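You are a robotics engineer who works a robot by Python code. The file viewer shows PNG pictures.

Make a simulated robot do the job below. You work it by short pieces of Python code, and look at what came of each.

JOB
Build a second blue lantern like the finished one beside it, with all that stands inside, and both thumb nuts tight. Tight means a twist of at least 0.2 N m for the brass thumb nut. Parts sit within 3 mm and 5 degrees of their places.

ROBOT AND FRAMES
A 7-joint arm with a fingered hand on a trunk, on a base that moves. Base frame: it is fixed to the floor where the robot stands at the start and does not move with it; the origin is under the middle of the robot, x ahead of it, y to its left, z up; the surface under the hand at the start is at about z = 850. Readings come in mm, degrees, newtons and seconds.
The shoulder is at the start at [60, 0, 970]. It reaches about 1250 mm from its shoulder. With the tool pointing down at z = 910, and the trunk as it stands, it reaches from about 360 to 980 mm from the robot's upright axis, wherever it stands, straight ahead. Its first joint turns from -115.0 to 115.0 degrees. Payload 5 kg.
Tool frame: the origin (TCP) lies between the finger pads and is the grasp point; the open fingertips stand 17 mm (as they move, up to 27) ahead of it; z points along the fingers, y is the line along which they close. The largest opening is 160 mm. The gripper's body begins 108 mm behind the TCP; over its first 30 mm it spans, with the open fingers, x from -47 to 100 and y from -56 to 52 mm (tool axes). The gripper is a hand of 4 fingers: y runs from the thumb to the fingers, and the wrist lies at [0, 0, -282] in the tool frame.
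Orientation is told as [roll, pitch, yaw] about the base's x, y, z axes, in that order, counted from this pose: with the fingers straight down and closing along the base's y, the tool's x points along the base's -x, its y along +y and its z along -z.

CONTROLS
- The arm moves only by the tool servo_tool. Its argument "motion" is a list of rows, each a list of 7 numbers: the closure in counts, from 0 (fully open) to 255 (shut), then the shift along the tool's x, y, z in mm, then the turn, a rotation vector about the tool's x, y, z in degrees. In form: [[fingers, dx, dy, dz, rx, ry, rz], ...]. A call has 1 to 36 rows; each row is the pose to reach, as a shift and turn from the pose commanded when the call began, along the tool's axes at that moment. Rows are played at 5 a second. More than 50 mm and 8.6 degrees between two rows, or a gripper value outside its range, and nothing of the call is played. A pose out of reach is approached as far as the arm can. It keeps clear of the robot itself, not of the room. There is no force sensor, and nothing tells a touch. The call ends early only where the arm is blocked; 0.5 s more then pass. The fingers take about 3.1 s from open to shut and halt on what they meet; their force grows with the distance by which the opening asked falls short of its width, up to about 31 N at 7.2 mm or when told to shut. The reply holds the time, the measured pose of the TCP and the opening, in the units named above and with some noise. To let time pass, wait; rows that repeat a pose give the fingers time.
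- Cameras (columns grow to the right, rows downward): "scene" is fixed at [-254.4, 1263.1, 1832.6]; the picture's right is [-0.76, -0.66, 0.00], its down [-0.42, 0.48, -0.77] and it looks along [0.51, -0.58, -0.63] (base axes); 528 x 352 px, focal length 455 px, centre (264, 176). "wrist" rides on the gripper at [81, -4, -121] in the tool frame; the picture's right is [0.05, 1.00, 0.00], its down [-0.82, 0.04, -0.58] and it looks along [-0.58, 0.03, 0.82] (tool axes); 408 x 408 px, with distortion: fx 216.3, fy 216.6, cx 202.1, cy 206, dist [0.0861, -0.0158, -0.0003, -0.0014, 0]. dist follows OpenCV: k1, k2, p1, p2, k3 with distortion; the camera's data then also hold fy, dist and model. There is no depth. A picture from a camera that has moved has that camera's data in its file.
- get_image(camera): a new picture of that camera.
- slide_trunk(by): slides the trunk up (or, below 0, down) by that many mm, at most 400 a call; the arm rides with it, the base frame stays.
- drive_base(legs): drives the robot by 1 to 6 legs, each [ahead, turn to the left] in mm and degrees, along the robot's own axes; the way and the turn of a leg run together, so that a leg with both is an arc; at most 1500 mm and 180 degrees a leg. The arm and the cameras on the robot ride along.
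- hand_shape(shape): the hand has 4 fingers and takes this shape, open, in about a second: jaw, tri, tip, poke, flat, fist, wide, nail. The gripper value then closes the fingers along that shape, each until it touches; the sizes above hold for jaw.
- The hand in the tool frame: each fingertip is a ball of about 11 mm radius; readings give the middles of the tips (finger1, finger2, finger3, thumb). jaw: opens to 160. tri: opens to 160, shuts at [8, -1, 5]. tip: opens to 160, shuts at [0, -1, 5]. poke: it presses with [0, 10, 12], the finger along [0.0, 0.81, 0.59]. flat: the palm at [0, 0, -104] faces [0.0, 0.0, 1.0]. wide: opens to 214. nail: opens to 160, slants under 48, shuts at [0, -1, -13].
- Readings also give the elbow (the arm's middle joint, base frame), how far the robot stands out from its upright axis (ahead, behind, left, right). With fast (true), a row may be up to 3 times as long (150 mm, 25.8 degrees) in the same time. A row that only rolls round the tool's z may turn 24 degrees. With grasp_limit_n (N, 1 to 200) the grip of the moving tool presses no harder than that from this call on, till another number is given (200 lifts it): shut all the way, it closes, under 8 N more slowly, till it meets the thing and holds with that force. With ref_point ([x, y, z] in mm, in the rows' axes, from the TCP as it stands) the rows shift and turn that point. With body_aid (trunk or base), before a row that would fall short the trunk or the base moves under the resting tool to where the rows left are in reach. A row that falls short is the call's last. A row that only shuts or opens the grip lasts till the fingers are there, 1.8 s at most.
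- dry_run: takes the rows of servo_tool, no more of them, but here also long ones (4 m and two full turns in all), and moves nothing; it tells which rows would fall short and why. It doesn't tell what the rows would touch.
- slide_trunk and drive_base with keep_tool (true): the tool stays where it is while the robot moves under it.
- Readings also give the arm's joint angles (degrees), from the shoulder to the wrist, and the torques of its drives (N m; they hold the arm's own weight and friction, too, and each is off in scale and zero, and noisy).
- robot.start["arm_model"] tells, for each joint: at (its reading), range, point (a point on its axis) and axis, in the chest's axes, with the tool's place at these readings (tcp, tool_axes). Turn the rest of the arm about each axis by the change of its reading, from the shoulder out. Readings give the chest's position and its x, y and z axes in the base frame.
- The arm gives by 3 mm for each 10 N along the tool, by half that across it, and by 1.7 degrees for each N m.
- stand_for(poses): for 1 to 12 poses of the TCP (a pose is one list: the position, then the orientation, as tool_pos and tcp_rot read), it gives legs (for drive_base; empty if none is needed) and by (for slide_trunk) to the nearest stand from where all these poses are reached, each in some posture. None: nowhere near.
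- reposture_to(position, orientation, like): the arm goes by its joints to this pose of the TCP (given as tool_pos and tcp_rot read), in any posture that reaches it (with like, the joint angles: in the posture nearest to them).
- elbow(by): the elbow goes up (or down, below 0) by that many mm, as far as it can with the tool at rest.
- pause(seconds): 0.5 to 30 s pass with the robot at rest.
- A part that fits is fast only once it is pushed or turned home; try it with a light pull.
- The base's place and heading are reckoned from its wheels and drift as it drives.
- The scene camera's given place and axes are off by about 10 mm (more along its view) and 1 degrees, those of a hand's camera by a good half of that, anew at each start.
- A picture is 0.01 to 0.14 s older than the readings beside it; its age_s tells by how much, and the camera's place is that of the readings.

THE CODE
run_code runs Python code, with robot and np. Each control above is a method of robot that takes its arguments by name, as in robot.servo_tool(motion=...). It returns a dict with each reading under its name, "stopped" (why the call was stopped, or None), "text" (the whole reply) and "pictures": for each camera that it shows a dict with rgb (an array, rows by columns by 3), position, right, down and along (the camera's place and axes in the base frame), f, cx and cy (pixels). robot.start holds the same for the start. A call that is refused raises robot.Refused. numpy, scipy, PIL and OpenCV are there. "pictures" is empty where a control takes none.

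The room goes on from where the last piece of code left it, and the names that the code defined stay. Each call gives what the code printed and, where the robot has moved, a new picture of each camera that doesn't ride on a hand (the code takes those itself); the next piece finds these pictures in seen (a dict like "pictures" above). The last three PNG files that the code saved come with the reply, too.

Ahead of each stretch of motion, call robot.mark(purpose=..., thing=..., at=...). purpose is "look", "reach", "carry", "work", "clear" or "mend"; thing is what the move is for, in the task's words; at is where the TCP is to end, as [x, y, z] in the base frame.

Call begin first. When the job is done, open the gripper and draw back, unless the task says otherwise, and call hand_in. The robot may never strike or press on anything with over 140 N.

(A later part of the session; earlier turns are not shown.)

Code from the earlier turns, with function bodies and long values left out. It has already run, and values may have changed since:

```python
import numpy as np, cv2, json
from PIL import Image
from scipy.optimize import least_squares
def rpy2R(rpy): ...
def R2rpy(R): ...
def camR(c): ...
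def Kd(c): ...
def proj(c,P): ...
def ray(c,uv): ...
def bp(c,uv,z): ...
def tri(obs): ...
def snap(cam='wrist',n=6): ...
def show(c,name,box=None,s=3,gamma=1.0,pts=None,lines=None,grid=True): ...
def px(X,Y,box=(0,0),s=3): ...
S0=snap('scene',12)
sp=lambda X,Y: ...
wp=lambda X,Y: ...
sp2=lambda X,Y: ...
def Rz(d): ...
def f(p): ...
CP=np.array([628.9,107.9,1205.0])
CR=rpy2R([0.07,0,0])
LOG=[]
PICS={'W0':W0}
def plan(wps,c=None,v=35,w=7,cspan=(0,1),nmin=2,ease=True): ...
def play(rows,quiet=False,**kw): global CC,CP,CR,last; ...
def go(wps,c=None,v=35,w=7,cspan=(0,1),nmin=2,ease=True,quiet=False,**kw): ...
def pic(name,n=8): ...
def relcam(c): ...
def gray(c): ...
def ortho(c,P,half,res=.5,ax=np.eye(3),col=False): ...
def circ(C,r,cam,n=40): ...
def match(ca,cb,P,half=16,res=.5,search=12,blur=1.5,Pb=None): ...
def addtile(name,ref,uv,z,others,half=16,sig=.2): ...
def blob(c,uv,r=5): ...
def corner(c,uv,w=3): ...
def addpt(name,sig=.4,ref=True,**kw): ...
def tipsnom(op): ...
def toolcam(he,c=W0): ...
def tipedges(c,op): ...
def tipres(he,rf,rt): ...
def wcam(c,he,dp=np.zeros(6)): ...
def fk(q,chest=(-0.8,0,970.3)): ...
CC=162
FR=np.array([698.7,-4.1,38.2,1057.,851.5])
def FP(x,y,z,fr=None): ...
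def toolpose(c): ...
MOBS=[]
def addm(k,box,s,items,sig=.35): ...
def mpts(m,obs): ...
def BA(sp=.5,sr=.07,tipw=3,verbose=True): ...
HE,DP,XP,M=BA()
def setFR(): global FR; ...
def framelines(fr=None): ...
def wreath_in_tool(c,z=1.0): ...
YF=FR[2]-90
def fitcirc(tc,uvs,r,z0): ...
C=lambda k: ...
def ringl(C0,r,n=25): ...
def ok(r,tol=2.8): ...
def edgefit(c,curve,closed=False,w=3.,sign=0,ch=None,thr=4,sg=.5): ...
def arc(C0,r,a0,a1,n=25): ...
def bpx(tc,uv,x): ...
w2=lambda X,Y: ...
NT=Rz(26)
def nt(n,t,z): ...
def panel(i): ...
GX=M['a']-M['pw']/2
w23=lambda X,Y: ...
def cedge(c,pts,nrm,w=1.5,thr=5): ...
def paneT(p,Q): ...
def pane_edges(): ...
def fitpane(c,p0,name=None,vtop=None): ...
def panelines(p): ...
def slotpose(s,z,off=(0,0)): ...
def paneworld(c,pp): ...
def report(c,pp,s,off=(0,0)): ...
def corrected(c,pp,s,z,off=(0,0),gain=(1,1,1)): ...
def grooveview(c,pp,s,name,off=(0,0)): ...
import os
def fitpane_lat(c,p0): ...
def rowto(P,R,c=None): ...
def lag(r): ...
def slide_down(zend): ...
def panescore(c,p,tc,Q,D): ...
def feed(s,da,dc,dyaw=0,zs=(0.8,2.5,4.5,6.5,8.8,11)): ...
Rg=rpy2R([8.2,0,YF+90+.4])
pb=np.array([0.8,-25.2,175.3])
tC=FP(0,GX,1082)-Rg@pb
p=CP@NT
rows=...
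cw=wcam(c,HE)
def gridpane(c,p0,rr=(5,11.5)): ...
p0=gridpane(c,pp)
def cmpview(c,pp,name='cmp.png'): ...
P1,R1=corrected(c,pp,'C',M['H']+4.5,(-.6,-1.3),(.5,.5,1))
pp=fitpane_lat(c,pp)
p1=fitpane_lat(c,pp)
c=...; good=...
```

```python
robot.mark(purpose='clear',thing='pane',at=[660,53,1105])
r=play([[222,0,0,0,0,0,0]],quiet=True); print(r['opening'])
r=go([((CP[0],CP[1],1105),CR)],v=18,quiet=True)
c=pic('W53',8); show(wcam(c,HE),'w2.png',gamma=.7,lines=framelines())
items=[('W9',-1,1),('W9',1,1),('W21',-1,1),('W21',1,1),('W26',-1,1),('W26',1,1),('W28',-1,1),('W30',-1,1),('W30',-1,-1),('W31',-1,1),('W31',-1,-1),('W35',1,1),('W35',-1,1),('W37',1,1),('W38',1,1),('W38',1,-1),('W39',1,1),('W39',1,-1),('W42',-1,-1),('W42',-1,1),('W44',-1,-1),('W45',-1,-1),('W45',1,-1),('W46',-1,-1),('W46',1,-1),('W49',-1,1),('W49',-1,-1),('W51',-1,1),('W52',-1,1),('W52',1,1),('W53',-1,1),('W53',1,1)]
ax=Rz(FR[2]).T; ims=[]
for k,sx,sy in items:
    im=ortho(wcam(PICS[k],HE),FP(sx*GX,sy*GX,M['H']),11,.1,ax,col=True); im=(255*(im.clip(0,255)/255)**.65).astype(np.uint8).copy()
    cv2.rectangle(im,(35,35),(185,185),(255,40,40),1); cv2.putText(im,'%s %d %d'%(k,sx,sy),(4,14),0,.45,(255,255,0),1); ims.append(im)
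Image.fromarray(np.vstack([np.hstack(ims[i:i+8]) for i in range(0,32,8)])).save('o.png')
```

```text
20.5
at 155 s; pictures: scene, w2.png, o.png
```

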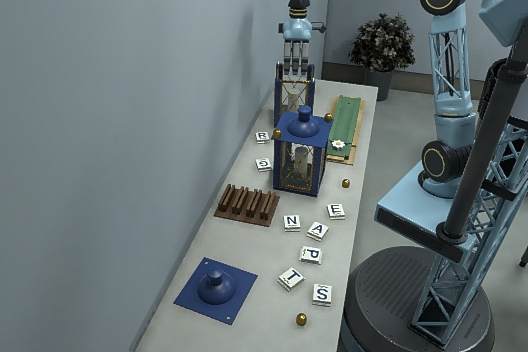

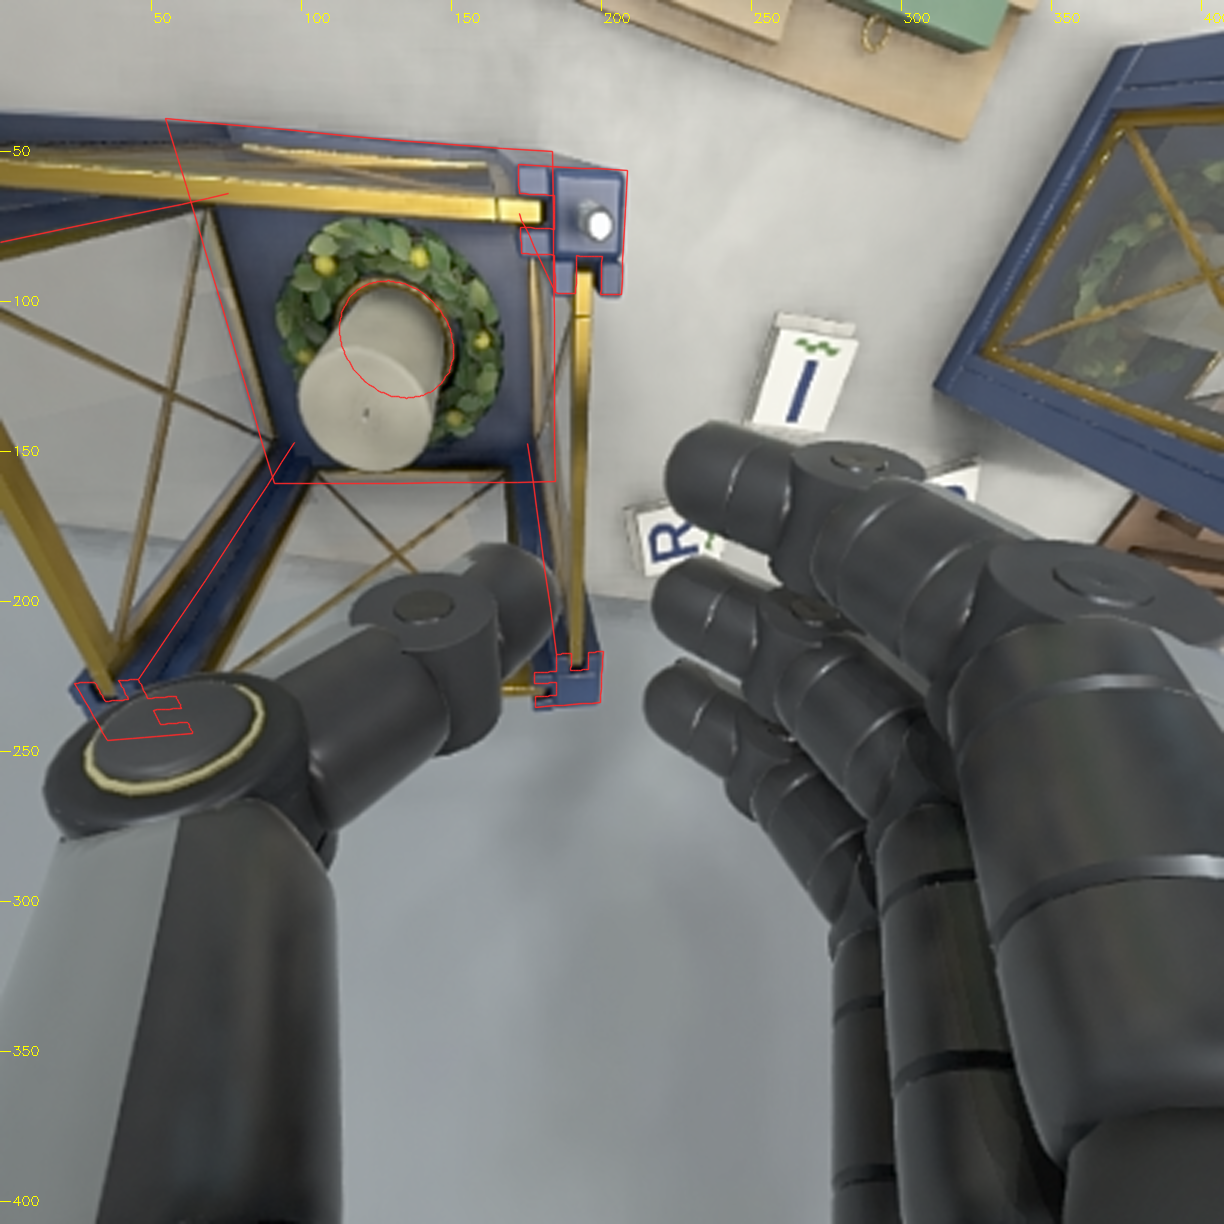

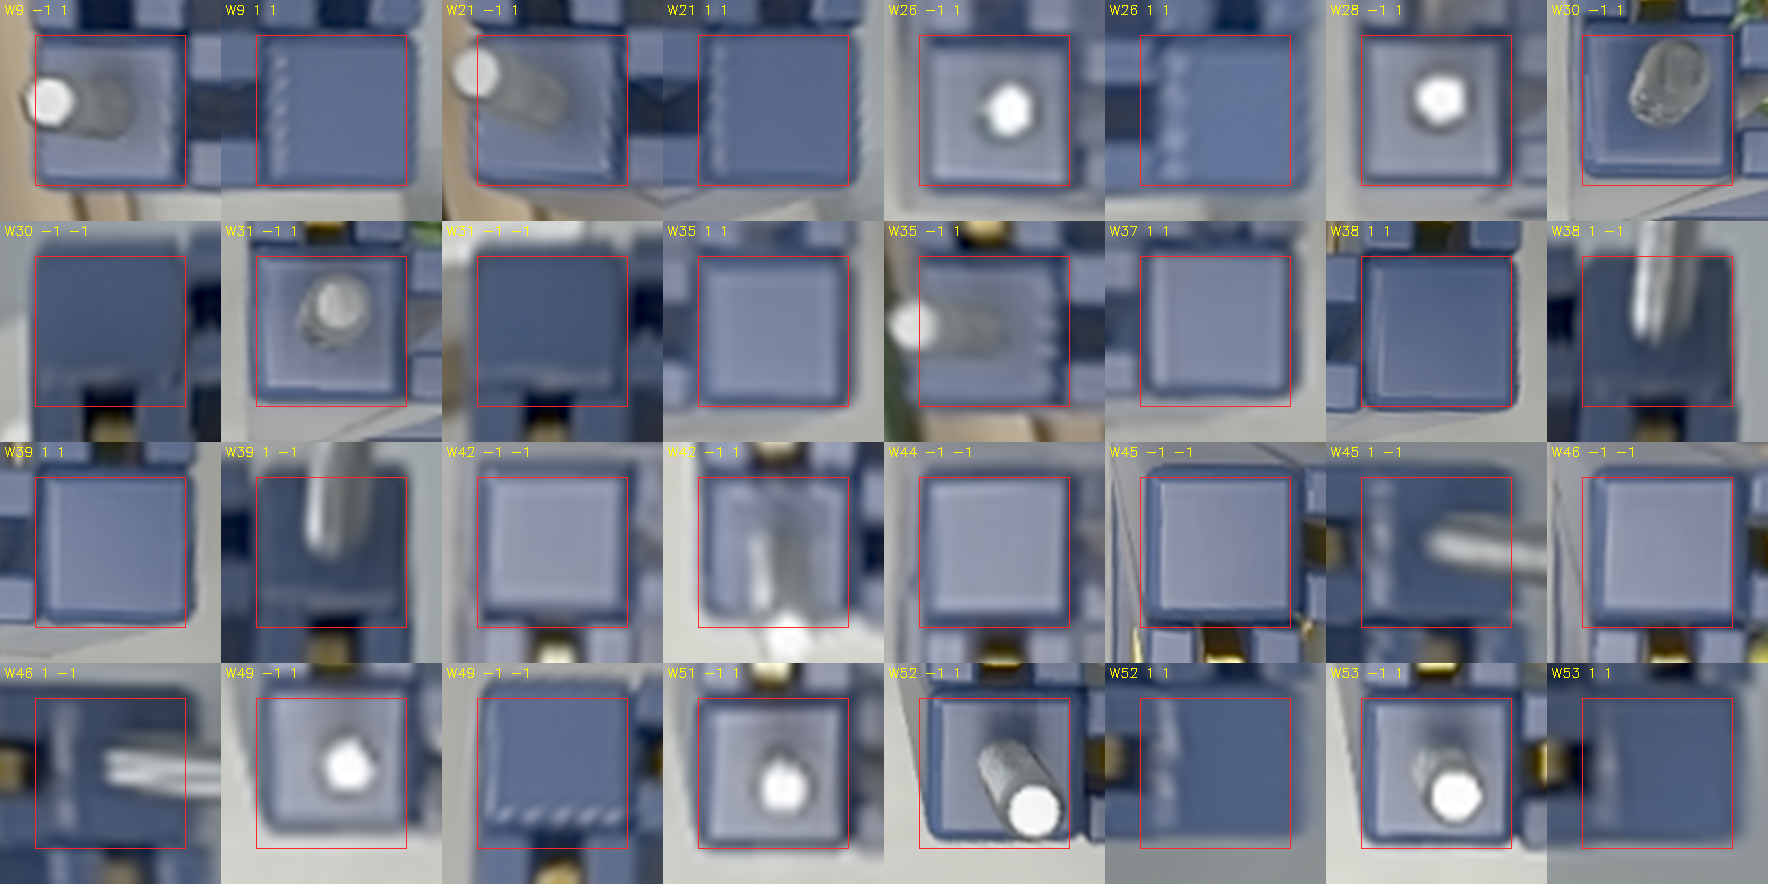

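```python
offs=[('W21',-1,1,0,.1),('W21',1,1,.5,.15),('W26',-1,1,.6,.3),('W28',-1,1,-.1,0),('W30',-1,1,.35,-1.1),('W30',-1,-1,-.15,-.85),('W31',-1,1,-.35,-.55),('W31',-1,-1,-.35,-.3),('W35',1,1,.35,-.35),('W37',1,1,.5,-1.4),('W38',1,1,.4,0),('W38',1,-1,.05,-.3),('W39',1,1,.45,-.8),('W39',1,-1,-.2,-.7),('W42',-1,-1,.5,-.95),('W44',-1,-1,.7,-.7),('W45',-1,-1,1,-.85),('W45',1,-1,.5,-.55),('W46',-1,-1,1.3,-.6),('W46',1,-1,.8,-.45),('W49',-1,1,1,-1.55),('W51',-1,1,.2,-.05),('W52',-1,1,1.2,-1.05),('W52',1,1,1.15,-1.05),('W53',-1,1,.5,-.85),('W53',1,1,.7,-1.15)]
for k,sx,sy,dx,dy in offs:
    MOBS.append((k,compile('%d*(a-pw/2),%d*(a-pw/2),H'%(sx,sy),'e','eval'),proj(wcam(PICS[k],HE),FP(sx*GX+dx,sy*GX+dy,M['H']))[0],.35))
for k,dx,dy in [('W30',2,-4.3),('W31',.9,-2.8),('W52',4,3.7),('W53',2,2.2),('W21',-7.6,-3.7),('W35',-8.1,-.5)]:
    MOBS.append((k,compile('-(a-pw/2),(a-pw/2),zs','e','eval'),proj(wcam(PICS[k],HE),FP(-GX+dx,GX+dy,M['H']))[0],.35))
for k,q in [('W38',(604,906)),('W45',(604,900)),('W39',(587,738)),('W46',(577,736))]: addm(k,(0,0),3,[('a-pw/2,-a+pw/2,zs',q)],.6)
HE,DP,XP,M=BA(verbose=False); setFR(); GX=M['a']-M['pw']/2
ST={'near':FP(-GX,GX,M['zs']),'far':FP(GX,-GX,M['zs'])}; print(ST,ST['far']@NT)
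# roof on the table
print('corner',XP['rfc'])
print('hole',tri([(C('W3'),px(953,44)),(C('W8'),px(799,85))]))
print('corner2',bp(C('W8'),px(421,40),854.5),bp(C('W8'),px(822,143),854.5),bp(C('W3'),px(977,132),854.5))
print('hole size',bp(C('W3'),[px(*q,(300,0),7) for q in [(85,120),(172,85),(140,47),(112,157)]],854.5))
# finished lantern's knob and nuts
print('knob top',tri([(C('W2'),px(359,985)),(C('W22'),px(401,1170))]))
print('nut',tri([(C('W2'),px(538,800)),(C('W22'),px(606,866)),(C('W8'),px(491,1085))]))
show(PICS['W22'],'w.png',(100,255,225,408),8,.7); show(PICS['W2'],'w2.png',(70,240,200,345),9,.7)
```

```text
he [ 0.07 -0.23  5.39 -0.04 -0.3  -0.59 10.28 12.63] sd [0.32 0.34 1.02 0.06 0.06 0.06 0.56 0.68]
{'cx': (699.72, 0.22), 'cy': (-0.06, 0.22), 'yaw': (37.81, 0.07), 'a': (74.25, 0.17), 'pw': (15.14, 0.14), 'll': (7.2, 0.13), 'lt': (4.7, 0.14), 'H': (1054.92, 1.03), 'Hl': (1056.17, 1.11), 'zb': (867.79, 2.86), 'z0': (853.04, 1.58), 'zs': (1072.25, 1.07), 'zr': (878.8, 1.74), 'rr': (25.24, 0.19)}
{'near': array([ 606.16,   11.75, 1072.25]), 'far': array([ 793.29,  -11.87, 1072.25])} [ 707.8  -358.42 1072.25]
corner [428.   742.11 856.52]
hole (array([408.98, 752.55, 854.17]), [array([-0. ,  0.3]), array([ 0. , -0.2])])
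corner2 [272.95 689.98 854.5 ] [429.27 743.08 854.5 ] [428.71 742.8  854.5 ]
hole size [[405.87 749.6  854.5 ]
 [412.38 756.07 854.5 ]
 [406.8  756.61 854.5 ]
 [410.99 748.77 854.5 ]]
knob top (array([ 436.6 ,  303.69, 1133.28]), [array([ 1.9, -0. ]), array([-2.8,  0.6])])
nut (array([ 468.81,  383.34, 1078.16]), [array([0.6, 0.2]), array([-0.2, -0. ]), array([-0.5, -0.2])])
at 155 s; pictures: w.png, w2.png
```

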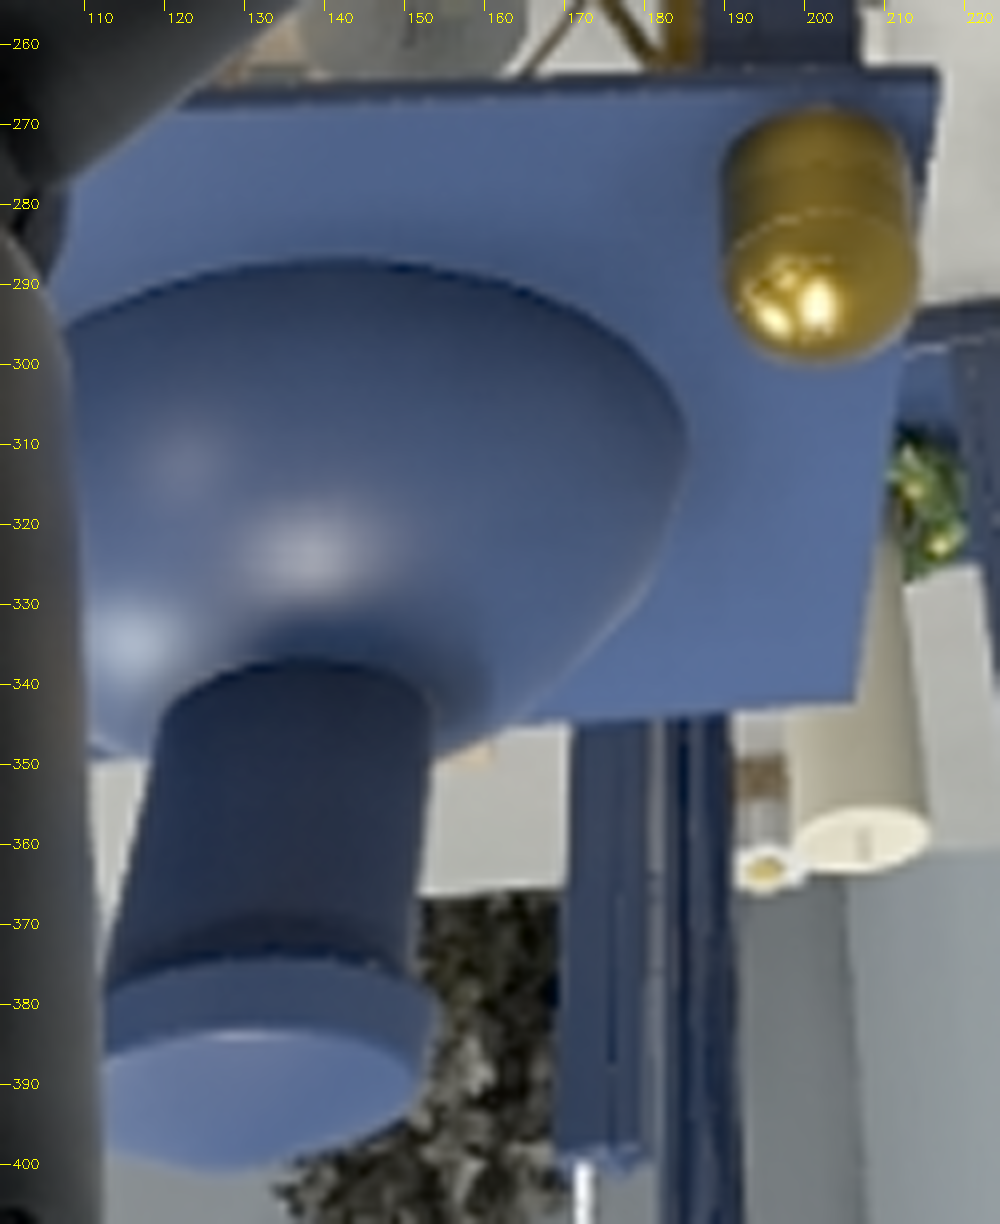

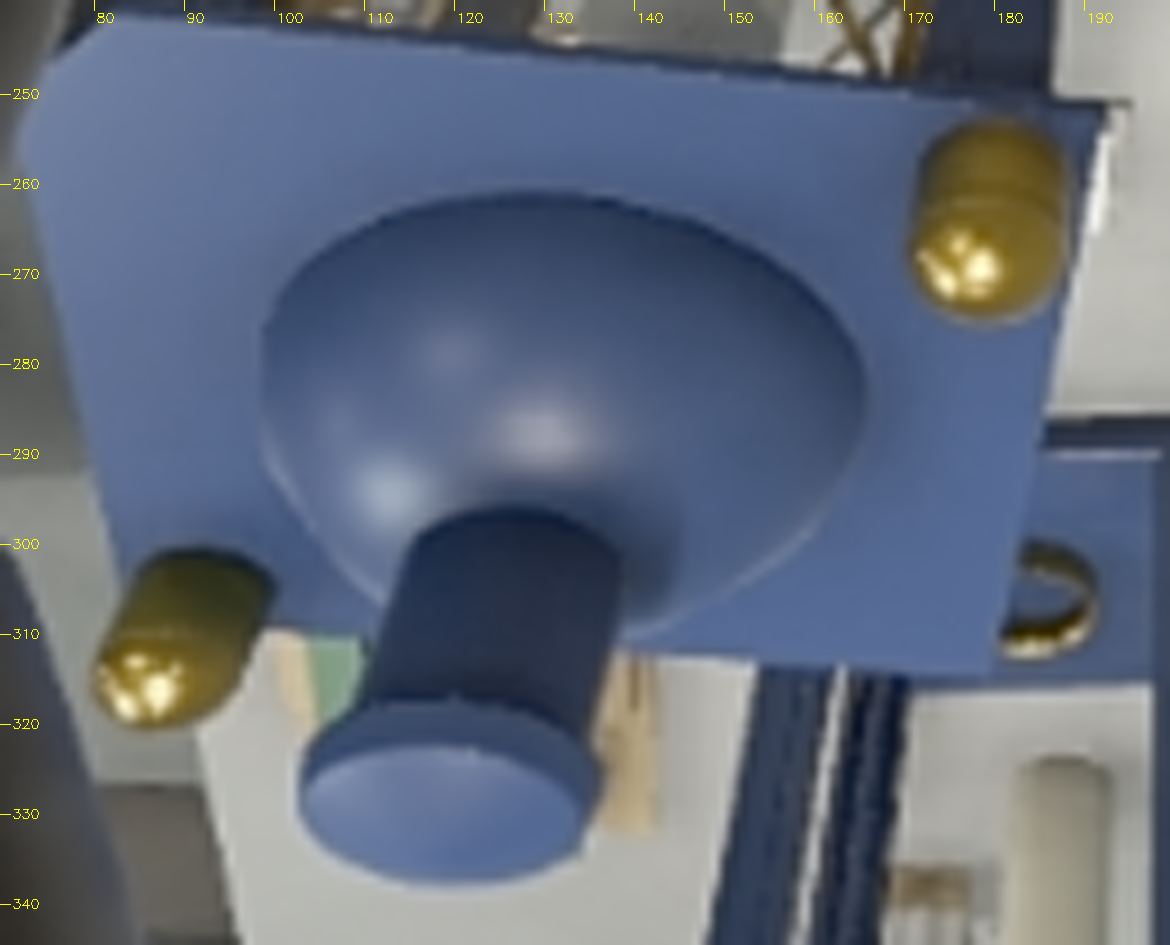

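```python
RC=np.array([324.4,794.6]); RY=18.8
robot.mark(purpose='reach',thing='roof',at=[324.4,794.6,915])
rows=plan([(nt(622,-120,1130),(5,0,35)),(nt(632,200,1125),(1,0,27)),(nt(639,490,1060),(0,0,20)),((RC[0],RC[1],990),(0,0,RY))],c=160,v=40)
print(len(rows),robot.dry_run(motion=rows)['text'][:100])
r=play(rows)
c=pic('W54',8); cw=wcam(c,HE); print(cw['TP'])
def rooflines(P,R,h=82.5):
    L=[np.array([[h,h,2.5],[h,-h,2.5],[-h,-h,2.5],[-h,h,2.5],[h,h,2.5]]),arc([GX,-GX,2.5],4.5,0,360),arc([-GX,GX,2.5],4.5,0,360),arc([0,0,2.5],48,0,360),arc([0,0,73],18.5,0,360)]
    return [x@R.T+P for x in L]
show(cw,'w.png',gamma=.7,lines=rooflines(np.r_[RC,852],Rz(RY)))
```

```text
24 would fall short: row 19, 20, 21, 22, 23, 24 (row 19: the arm would meet the robot's body; short by 
t 160.8 cmd [324.4 794.6 990. ] [ 0.   0.  18.8] 160.0 | meas [381.8, 671.4, 1082.0] [0.1, -0.1, 21.2] open 48.7  
  tips [[30.0, 35.5, 7.1], [0.1, 35.8, 7.0], [-30.3, 36.1, 6.2], [0.6, -37.9, 4.8]] 
  q [-27.3, 50.7, 81.2, 68.3, -50.4, 97.1, -16.2] tau [-2.38, -36.02, 15.19, -11.04, 0.09, 0.09, 0.23]
[ 381.6   672.09 1082.1 ]
at 161 s; pictures: scene, w.png
```

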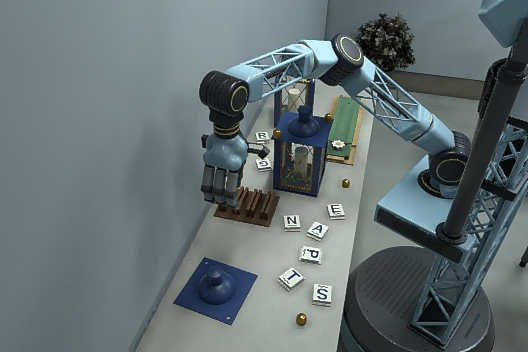

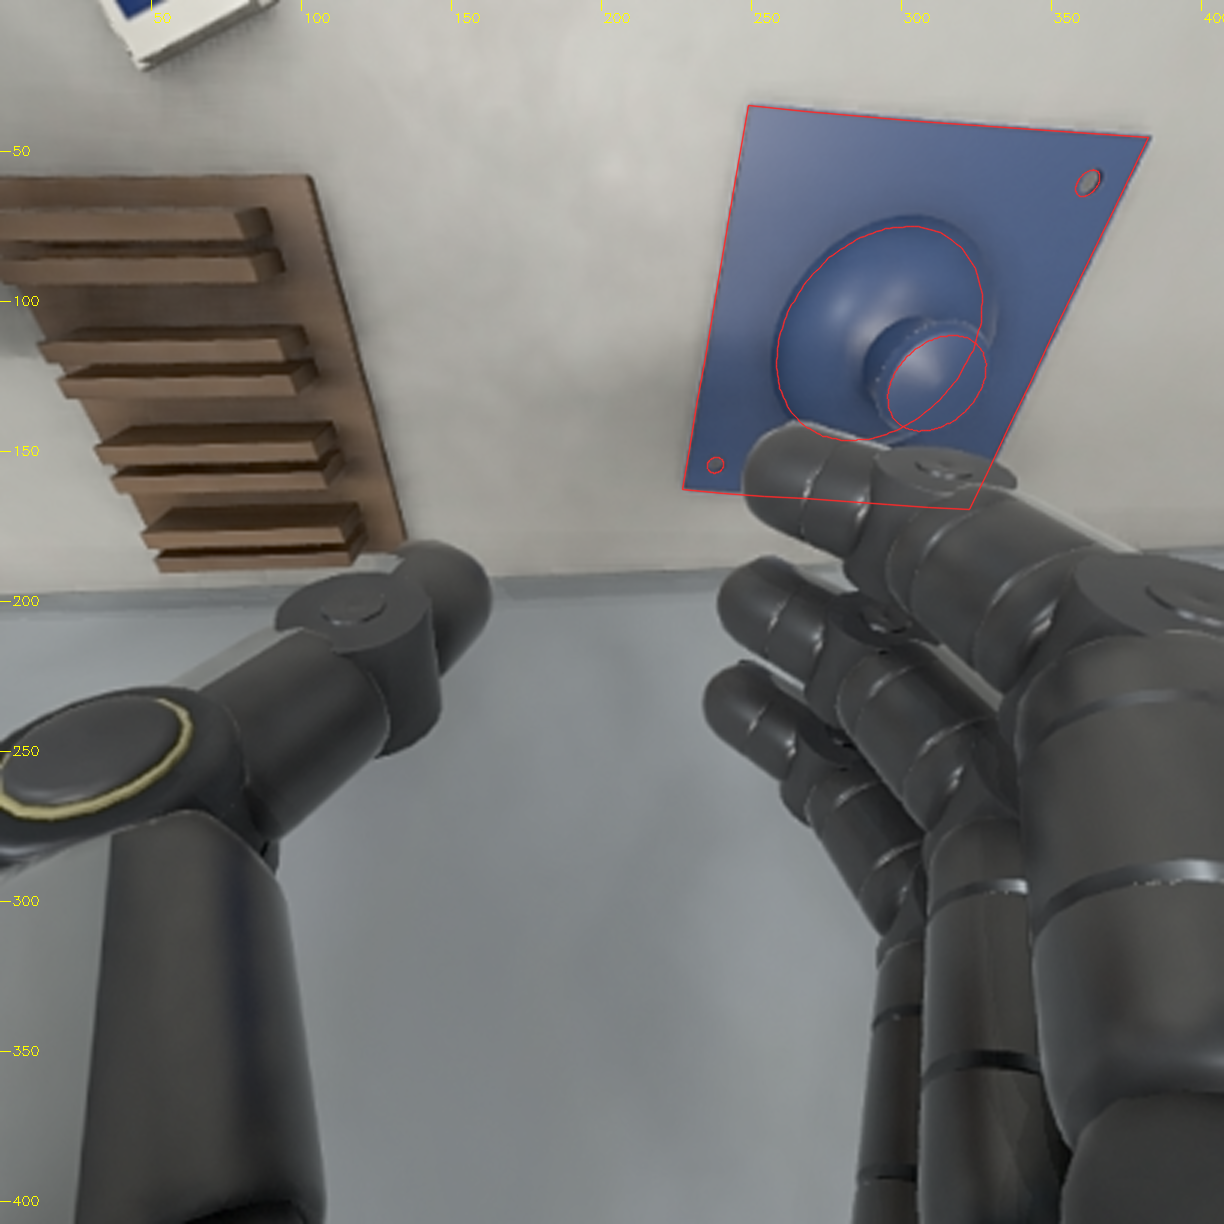

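```python
print(last['text'])
print(robot.dry_run(motion=[[160,0,0,0,0,0,0]])['text'])
c=PICS['W54']; Pm,Rm=toolpose(c); print(Pm,R2rpy(Rm))
print([ (np.array([30,35.8,7.]) @ Rm.T+Pm)])
CP,CR=Pm.copy(),rpy2R([0.1,0,21.2]); c['CP']=CP.copy(); c['CR']=CR.copy()
print(robot.dry_run(motion=[rowto([RC[0],RC[1],990],rpy2R([0,0,RY])),rowto([RC[0],RC[1],915],rpy2R([0,0,RY]))])['text'])
poses=[[324,795,915,0,0,RY],[324,795,1000,0,0,RY],[700,0,1150,0,0,37.8]]
print(robot.stand_for(poses=poses)['text'])
poses+=[[100,725,870,0,0,20],[297,225,870,0,0,20],[793,-12,1080,0,0,70],[793,-12,1080,0,0,-20]]
print(robot.stand_for(poses=poses)['text'])
S5=snap('scene',8); show(S5,'s.png',(300,0,528,352),4,.7)
```

```text
time: 160.8
tool_pos: [381.8, 671.4, 1082.0]
tcp_rot: [0.1, -0.1, 21.2]
opening: 48.7
shape: jaw
fingertips: [[30.0, 35.5, 7.1], [0.1, 35.8, 7.0], [-30.3, 36.1, 6.2], [0.6, -37.9, 4.8]]
joint angles: [-27.3, 50.7, 81.2, 68.3, -50.4, 97.1, -16.2]
joint torques: [-2.38, -36.02, 15.19, -11.04, 0.09, 0.09, 0.23]
elbow: [386.0, 215.2, 1280.3]
out of reach, approached as far as the arm can: row 19 (row 19: the arm would meet the robot's body; short by 10.0 mm and 0.0 degrees)
joints allow a turn about the tool's z of: [0.0, -130.0]
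trunk travel left (down, up): [-325.0, 665.0]
robot x, y, heading: [2.3, 1.4, -0.2]
stands out: [482.0, 310.0, 763.0, 350.0]
chest position: [0.5, -0.2, 968.5]
chest axes: [[1.0, -0.0003, 0.0001], [0.0003, 1.0, 0.0], [-0.0001, 0.0, 1.0]]
every row is in reach
fingertips at the last pose, as now bent (base frame): [[341.0, 696.0, 1074.0], [369.0, 707.0, 1074.0], [397.0, 717.0, 1075.0], [395.0, 638.0, 1076.0]]
[ 381.6   672.09 1082.1 ] [ 0.09  0.02 21.28]
[array([ 340.64,  694.58, 1075.17])]
would fall short: row 1, 2 (row 1: the arm would meet the robot's body; short by 164.0 mm and 3.0 degrees; another posture of the arm reaches the last pose; with body_aid the robot looks for a place from which the rows are in reach)
fingertips at the last pose, as now bent (base frame): [[285.0, 820.0, 907.0], [313.0, 830.0, 907.0], [342.0, 839.0, 908.0], [337.0, 760.0, 909.0]]
legs: [[0.0, 45.0], [106.1, 0.0], [0.0, -45.0]]
by: 100.0
legs: [[0.0, -90.0], [-150.0, 0.0], [0.0, 90.0]]
by: 500.0
at 161 s; pictures: scene, s.png
```

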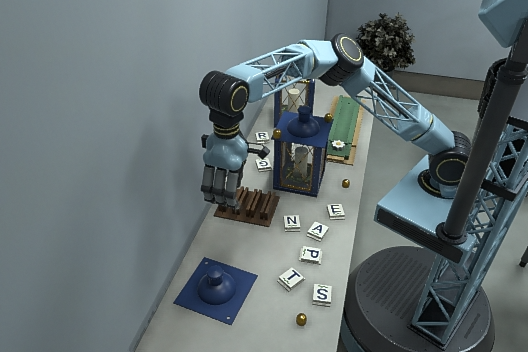

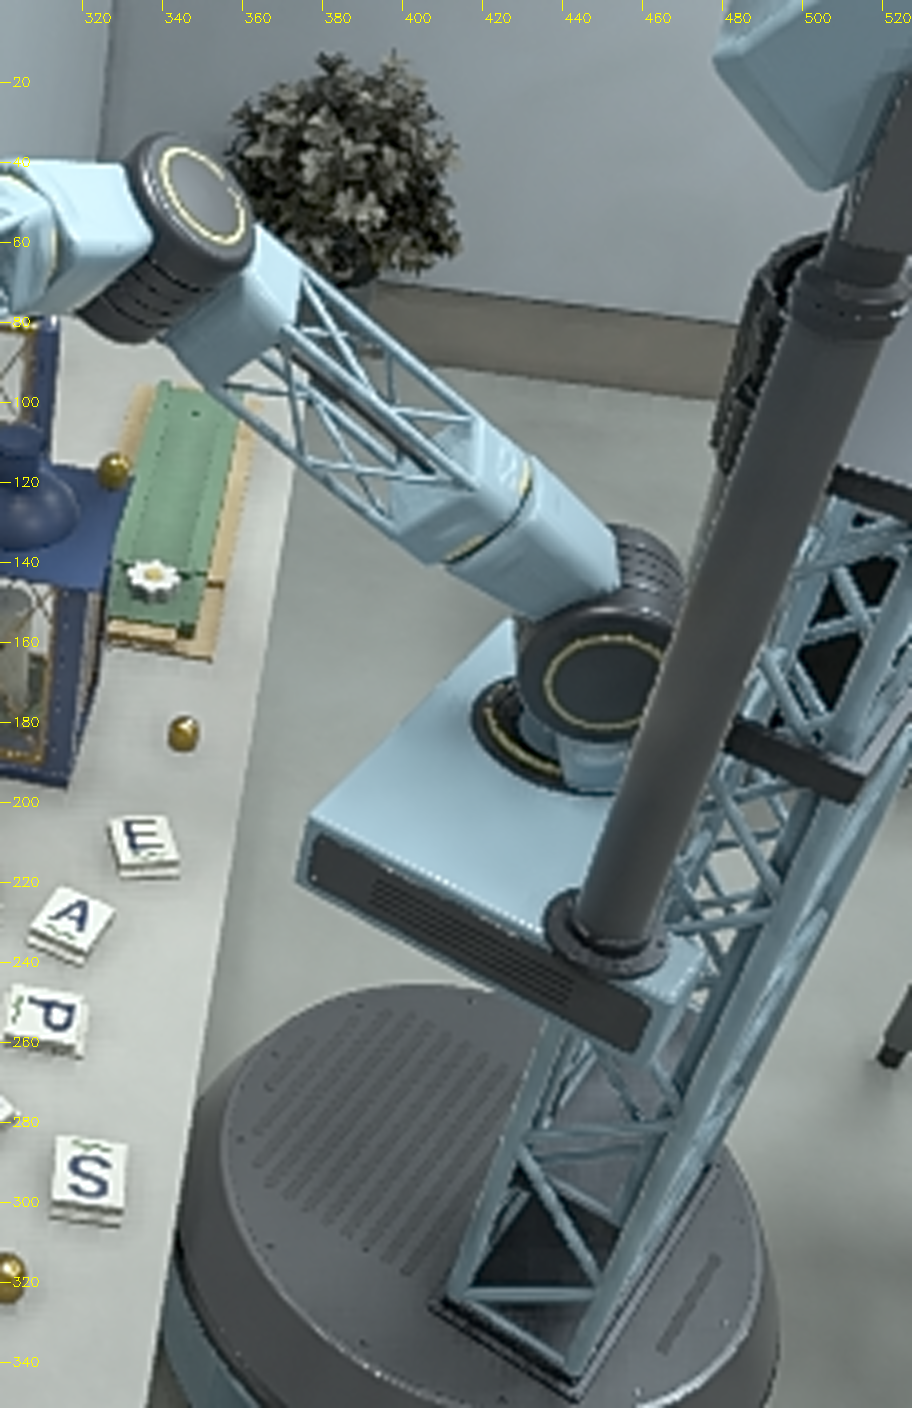

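```python
for z in (850,870): print(bp(S0,[px(308,822,(300,0),4),px(505,622,(300,0),4),px(690,945,(300,0),4)],z))
print('nuts',bp(S0,[sp(757,1395),sp(980,714)],866),'scene bias',bp(S0,sp(483,1005),865),[374.8,622.3])
def test(turn,seq):
    Z=Rz(-turn); rows=[rowto(Z@np.array(p,float),rpy2R([0,0,y-turn])) for p,y in seq]
    try: t=robot.dry_run(motion=rows)['text'].split('\n')[0]
    except Exception as e: t=str(e)
    print(turn,t)
for turn in (35,45,55):
    test(turn,[((324,795,1080),19),((324,795,915),19),((324,795,1000),19),((560,380,1230),28),((700,0,1160),38),((700,0,1115),38)])
    test(turn,[((200,740,1080),19),((98,725,868),19),((98,725,1000),19),((450,400,1200),19),((793,-12,1150),38),((793,-12,1080),38),((793,-12,1080),80),((793,-12,1080),-40)])
    test(turn,[((400,400,1200),19),((298,222,1100),19),((298,222,868),19),((298,222,1150),19),((606,12,1080),38),((606,12,1080),-90)])
```

```text
[[ 166.52  236.04  850.  ]
 [ 167.16 -112.48  850.  ]
 [-112.47  168.41  850.  ]]
[[ 157.96  256.94  870.  ]
 [ 158.58  -84.48  870.  ]
 [-115.36  190.69  870.  ]]
nuts [[ 92.54 726.92 866.  ]
 [292.72 223.45 866.  ]] scene bias [365.8  626.67 865.  ] [374.8, 622.3]
35 would fall short: row 4, 5, 6 (row 4: the arm would meet the robot's body; short by 228.0 mm and 4.0 degrees; another posture of the arm reaches the last pose; with body_aid the robot looks for a place from which the rows are in reach)
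35 would fall short: row 4, 5, 6, 7, 8 (row 4: the arm would meet the robot's body; short by 222.0 mm and 0.0 degrees; another posture of the arm reaches the last pose; with body_aid the robot looks for a place from which the rows are in reach)
35 would fall short: row 1, 2, 3, 4, 5, 6 (row 1: the arm would meet the robot's body; short by 151.0 mm and 10.0 degrees; another posture of the arm reaches the last pose; with body_aid the robot looks for a place from which the rows are in reach)
45 would fall short: row 4 (row 4: the arm would meet the robot's body; short by 349.0 mm and 6.0 degrees; another posture of the arm reaches the last pose; with body_aid the robot looks for a place from which the rows are in reach)
45 would fall short: row 4, 5, 6, 7, 8 (row 4: the arm would meet the robot's body; short by 326.0 mm and 0.0 degrees; another posture of the arm reaches the last pose; with body_aid the robot looks for a place from which the rows are in reach)
45 would fall short: row 1, 2, 3, 4, 5, 6 (row 1: the arm would meet the robot's body; short by 293.0 mm and 20.0 degrees; another posture of the arm reaches the last pose; with body_aid the robot looks for a place from which the rows are in reach)
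55 would fall short: row 4 (row 4: the arm would meet the robot's body; short by 445.0 mm and 7.0 degrees; another posture of the arm reaches the last pose; with body_aid the robot looks for a place from which the rows are in reach)
55 would fall short: row 4, 5, 7, 8 (row 4: the arm would meet the robot's body; short by 442.0 mm and 0.0 degrees; another posture of the arm reaches the last pose; with body_aid the robot looks for a place from which the rows are in reach)
55 would fall short: row 1, 2, 3, 4, 5, 6 (row 1: the arm would meet the robot's body; short by 386.0 mm and 28.0 degrees; another posture of the arm reaches the last pose; with body_aid the robot looks for a place from which the rows are in reach)
at 161 s; pictures: scene
```

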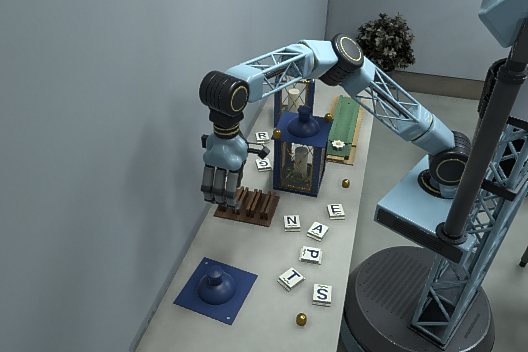

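```python
def test(turn,seq,step=70):
    Z=Rz(-turn); P=[CP]+[Z@np.array(p,float) for p,y in seq]; Y=[21.2]+[y-turn for p,y in seq]; rows=[]; idx=[]
    for a,b,ya,yb in zip(P[:-1],P[1:],Y[:-1],Y[1:]):
        n=int(np.ceil(max(np.linalg.norm(b-a)/step,abs(yb-ya)/45,1)))
        for u in np.arange(1,n+1)/n: rows.append(rowto(a+(b-a)*u,rpy2R([0,0,ya+(yb-ya)*u])))
        idx.append(len(rows))
    try: t=robot.dry_run(motion=rows)['text'].split('\n')[0]
    except Exception as e: t=str(e)
    print(turn,idx,t[:230])
for turn in (15,20,25,30):
    test(turn,[((324,795,1060),19),((324,795,915),19),((324,795,1000),19),((560,380,1230),28),((700,0,1160),38),((700,0,1115),38)],60)
    test(turn,[((150,730,1000),19),((101,723,868),19),((101,723,1000),19),((450,400,1200),19),((793,-12,1150),38),((793,-12,1080),38),((793,-12,1080),80),((793,-12,1080),-40)],85)
    test(turn,[((400,400,1200),19),((300,220,1100),19),((300,220,868),19),((300,220,1150),19),((606,12,1080),38),((606,12,1080),-90)],65)
```

```text
15 [3, 6, 8, 17, 24, 25] would fall short: row 2, 3, 18, 19, 20, 21, 22, 23, 24, 25 (row 2: the arm would meet the robot's body; short by 32.0 mm and 4.0 degrees; another posture of the arm reaches the last pose; with body_aid the robot looks for a place 
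15 [2, 4, 6, 13, 20, 21, 22, 25] would fall short: row 14, 15, 16, 17, 18, 19, 20, 21, 22, 23, 24, 25 (row 14: the arm would meet the robot's body; short by 42.0 mm and 1.0 degrees; another posture of the arm reaches the last pose; with body_aid the robot looks f
15 [7, 11, 15, 20, 26, 29] would fall short: row 9, 10, 11, 12, 13, 14, 15, 16, 17, 18, 19, 20, 21, 22, 23, 24, 25, 26, 27, 28, 29 (row 9: the arm would meet the robot's body; short by 56.0 mm and 0.0 degrees; another posture of the arm reaches the last pos
20 [4, 7, 9, 18, 25, 26] would fall short: row 18, 19, 20, 21, 22, 23, 24, 25, 26 (row 18: the arm would meet the robot's body; short by 38.0 mm and 0.0 degrees; another posture of the arm reaches the last pose; with body_aid the robot looks for a place f
20 [2, 4, 6, 13, 20, 21, 22, 25] would fall short: row 13, 14, 15, 16, 17, 18, 19, 20, 21, 22, 23, 24, 25 (row 13: the arm would meet the robot's body; short by 18.0 mm and 0.0 degrees; another posture of the arm reaches the last pose; with body_aid the robot loo
20 [8, 12, 16, 21, 27, 30] would fall short: row 8, 9, 10, 11, 12, 13, 14, 15, 16, 17, 18, 19, 20, 21, 22, 23, 24, 25, 26, 27, 28, 29, 30 (row 8: the arm would meet the robot's body; short by 10.0 mm and 0.0 degrees; another posture of the arm reaches the l
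25 [5, 8, 10, 19, 26, 27] would fall short: row 18, 19, 20, 21, 22, 23, 24, 25, 26, 27 (row 18: the arm would meet the robot's body; short by 38.0 mm and 0.0 degrees; another posture of the arm reaches the last pose; with body_aid the robot looks for a pla
25 [2, 4, 6, 13, 20, 21, 22, 25] would fall short: row 13, 14, 15, 16, 17, 18, 19, 20, 21, 22, 23, 24, 25 (row 13: the arm would meet the robot's body; short by 73.0 mm and 0.0 degrees; another posture of the arm reaches the last pose; with body_aid the robot loo
25 [8, 12, 16, 21, 27, 30] would fall short: row 8, 9, 10, 11, 12, 13, 14, 15, 16, 17, 18, 19, 20, 21, 22, 23, 24, 25, 26, 27, 28, 29, 30 (row 8: the arm would meet the robot's body; short by 55.0 mm and 3.0 degrees; another posture of the arm reaches the l
30 [6, 9, 11, 20, 27, 28] would fall short: row 18, 19, 20, 21, 22, 23, 24, 25, 26, 27, 28 (row 18: the arm would meet the robot's body; short by 39.0 mm and 0.0 degrees; another posture of the arm reaches the last pose; with body_aid the robot looks for a
30 [3, 5, 7, 14, 21, 22, 23, 26] would fall short: row 13, 14, 15, 16, 17, 18, 19, 20, 21, 22, 23, 24, 25, 26 (row 13: the arm would meet the robot's body; short by 74.0 mm and 0.0 degrees; another posture of the arm reaches the last pose; with body_aid the robot
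30 [9, 13, 17, 22, 28, 31] would fall short: row 8, 9, 10, 11, 12, 13, 14, 15, 16, 17, 18, 19, 20, 21, 22, 23, 24, 25, 26, 27, 28, 29, 30, 31 (row 8: the arm would meet the robot's body; short by 41.0 mm and 3.0 degrees; another posture of the arm reaches t
at 161 s; pictures: scene
```

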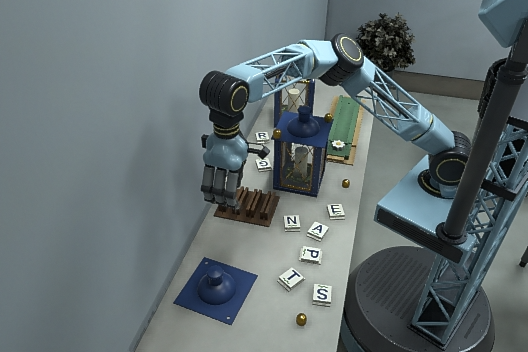

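```python
robot.mark(purpose='reach',thing='roof',at=[324.4,794.6,915])
r=robot.drive_base(legs=[[0,23]],keep_tool=True); print(r['text'])
if not r['stopped']:
    r=robot.elbow(by=130); print(r['text'])
last=r
def sync(r):
    global CP,CR
    CP=np.array(r['tool_pos'],float); CR=rpy2R(r['tcp_rot']); LOG.append((CP.copy(),CR.copy(),CC,{k:v for k,v in r.items() if k!='pictures'}))
sync(r)
c=pic('W55',8); cw=wcam(c,HE); print(cw['TP'],R2rpy(cw['TR']))
print(robot.dry_run(motion=[[160,0,0,0,0,0,0]])['text'])
show(cw,'w.png',gamma=.7,lines=rooflines(np.r_[RC,852],Rz(RY)))
```

```text
time: 165.2
tool_pos: [379.9, 673.0, 1083.0]
tcp_rot: [0.2, 0.1, 21.1]
opening: 48.7
shape: jaw
fingertips: [[30.0, 35.5, 7.1], [0.1, 35.8, 7.0], [-30.3, 36.1, 6.2], [0.6, -37.9, 4.8]]
joint angles: [-0.5, 48.6, 81.0, 72.5, -47.9, 94.8, -16.4]
joint torques: [-2.74, -34.49, 15.66, -10.9, -0.04, 0.06, 0.19]
elbow: [384.4, 213.8, 1296.1]
trunk travel left (down, up): [-326.0, 664.0]
robot x, y, heading: [-3.3, -2.2, 23.2]
stands out: [666.0, 310.0, 552.0, 350.0]
chest position: [-0.5, 0.7, 971.9]
chest axes: [[0.92, 0.3918, -0.0002], [-0.3918, 0.92, -0.0002], [0.0001, 0.0003, 1.0]]
time: 167.9
tool_pos: [380.1, 673.0, 1083.2]
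tcp_rot: [0.2, 0.1, 21.1]
opening: 48.8
shape: jaw
fingertips: [[30.0, 35.5, 7.1], [0.1, 35.8, 7.0], [-30.3, 36.1, 6.2], [0.6, -37.9, 4.8]]
joint angles: [-25.5, 28.2, 23.1, 72.4, -10.6, 81.4, -40.2]
joint torques: [-2.36, -34.07, 5.41, -16.99, 0.02, 0.04, 0.26]
elbow: [222.0, 238.0, 1391.5]
out of reach, approached as far as the arm can: row 1
trunk travel left (down, up): [-326.0, 664.0]
robot x, y, heading: [-3.3, -2.2, 23.2]
stands out: [672.0, 310.0, 552.0, 350.0]
chest position: [0.7, 1.2, 968.2]
chest axes: [[0.9201, 0.3917, -0.0002], [-0.3917, 0.9201, -0.0002], [0.0001, 0.0003, 1.0]]
[ 379.99  672.61 1083.13] [ 0.17  0.17 21.11]
every row is in reach
fingertips at the last pose, as now bent (base frame): [[339.0, 696.0, 1076.0], [367.0, 707.0, 1076.0], [395.0, 717.0, 1077.0], [394.0, 638.0, 1078.0]]
at 168 s; pictures: scene, w.png
```

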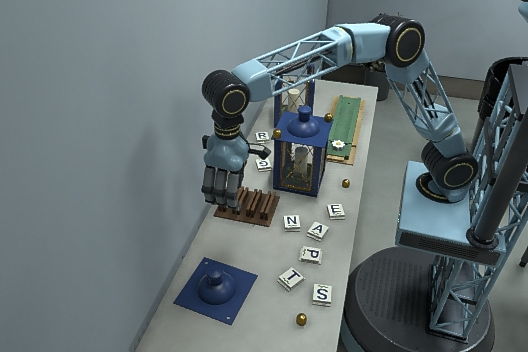

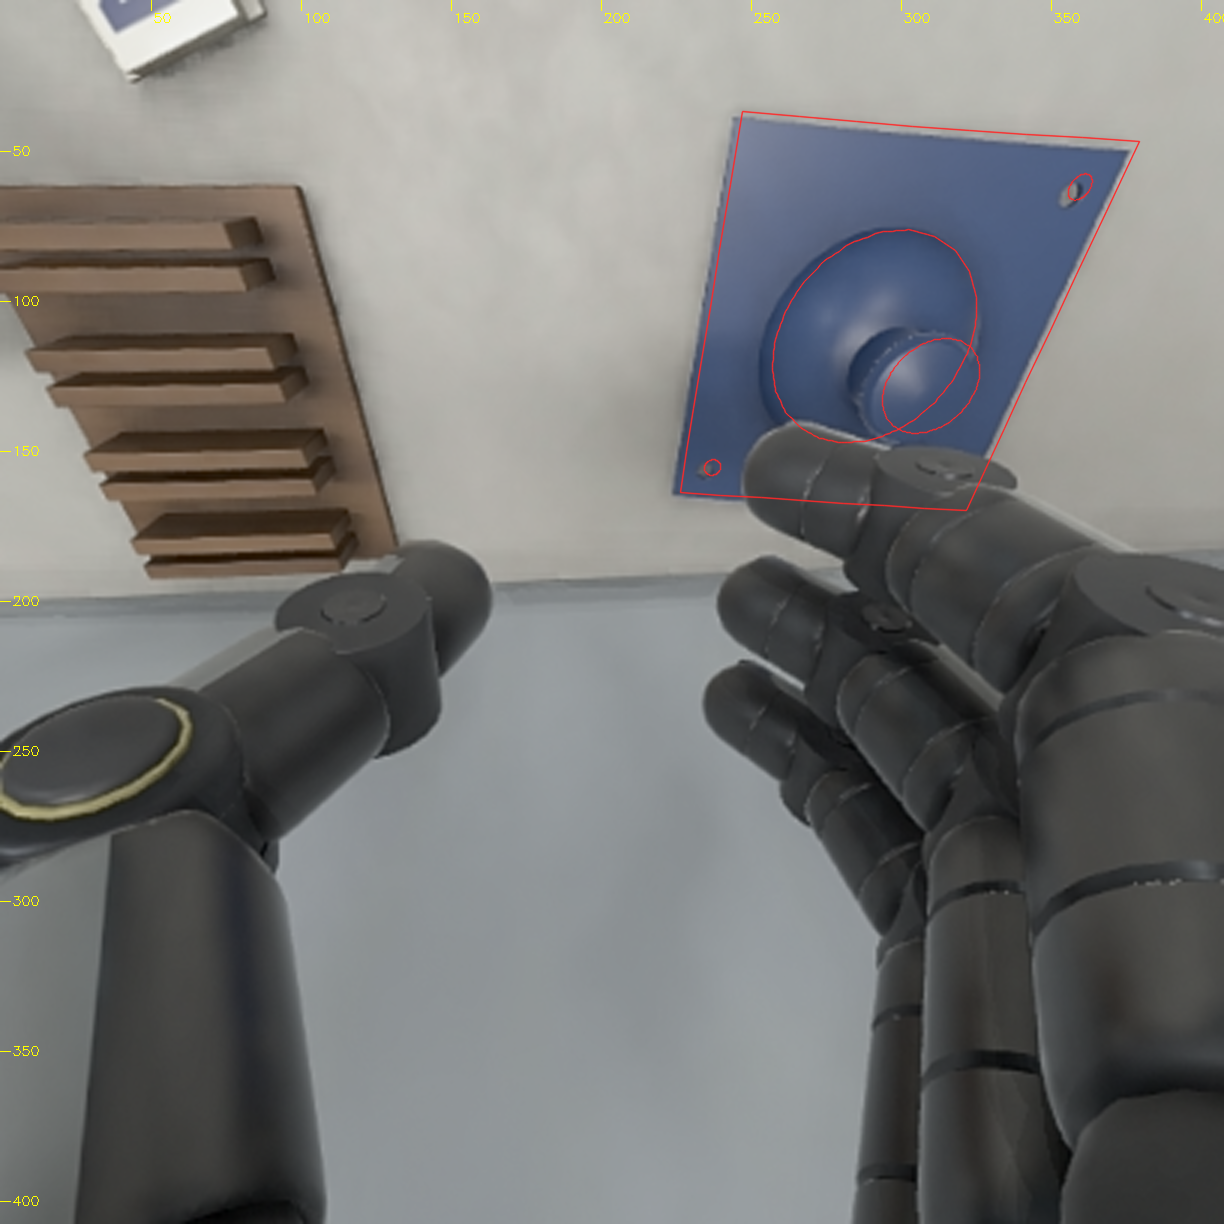

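```python
A=wcam(PICS['W54'],HE); Bc=wcam(PICS['W55'],HE)
src=[];dst=[]
for q,z in [((749,106),855),((1150,136),855),((683,489),855),((1089,183),855),((312,175),858),((275,260),885),((60,350),885),((160,560),885),((355,520),885),((150,50),860)]:
    P=bp(A,px(*q),z); uv,s,d=match(A,Bc,P,half=12,search=10,blur=1.); print(P,round(float(s),3),d)
    if s>.9: src.append(P[:2]); dst.append(P[:2]+d)
src=np.array(src);dst=np.array(dst)
def T2(p,X): return X@Rz(p[2])[:2,:2].T+p[:2]
s=least_squares(lambda p:(T2(p,src)-dst).ravel(),[0,0,0],loss='soft_l1',f_scale=.3); TO=s.x; print('shift',TO,np.std(s.fun))
print('frame centre ->',T2(TO,FR[:2]),'roof ->',T2(TO,RC))
# roof's shape from the picture before the turn
c=A
ax=Rz(RY).T
im=ortho(c,np.r_[RC,854.5],90,.25,ax,col=True); Image.fromarray((255*(im.clip(0,255)/255)**.7).astype(np.uint8)).save('o.png')
cw=C('W22'); LC=None
def lathe(c,C0,prof): return [arc(np.array(C0)+[0,0,z],r,0,360,37) for r,z in prof]
obs=[('W22',(100,255),8,[(330,258),(688,440),(600,335),(150,295)],'dome'),('W2',(70,240),9,[(530,192),(866,390),(262,350),(400,205),(760,255)],'dome'),
     ('W22',(100,255),8,[(300,657),(180,692),(420,695)],'ch'),('W2',(70,240),9,[(515,505),(420,535),(608,540)],'ch'),
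     ('W22',(100,255),8,[(270,955),(130,978),(400,978)],'capb'),('W2',(70,240),9,[(455,698),(350,715),(570,725)],'capb'),
     ('W22',(100,255),8,[(250,1030),(130,1046),(390,1055)],'capt'),('W2',(70,240),9,[(440,745),(305,790),(583,825),(450,885)],'capt')]
def f(p):
    d=dict(dome=(p[2],1058),ch=(p[3],p[4]),capb=(p[5],p[6]),capt=(p[7],p[8])); o=[]
    for k,b,s_,qs,n in obs: o.append(np.linalg.norm(bp(C(k),[px(*q,b,s_) for q in qs],d[n][1])[:,:2]-p[:2],axis=1)-d[n][0])
    return np.concatenate(o)
s=least_squares(f,[438,295,50,16,1095,19,1125,18,1132]); print(s.x,np.std(s.fun))
```

```text
[273.06 690.46 855.  ] 0.995 [ 3.28 -2.57]
[219.28 846.4  855.  ] 0.998 [ 4.33 -2.28]
[428.45 743.26 855.  ] 0.994 [ 4.05 -2.88]
[239.64 836.65 855.  ] 0.883 [ 4.22 -2.06]
[367.58 534.85 858.  ] 0.992 [ 2.94 -2.87]
[397.97 533.6  885.  ] 0.916 [ 3.21 -3.04]
[472.42 456.66 885.  ] 0.972 [ 3.45 -4.3 ]
[567.91 497.91 885.  ] 0.994 [ 3.87 -4.56]
[503.03 584.66 885.  ] 0.99 [ 3.62 -3.61]
[354.53 476.93 860.  ] 0.95 [ 1.95 -3.22]
shift [ 0.86 -1.47 -0.25] 0.46329951574306477
frame centre -> [700.57  -4.52] roof -> [328.66 791.73]
[ 439.32  287.25   51.88   17.38 1091.43   24.15 1124.63   19.67 1129.23] 0.8290302462364798
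at 168 s; pictures: o.png
```

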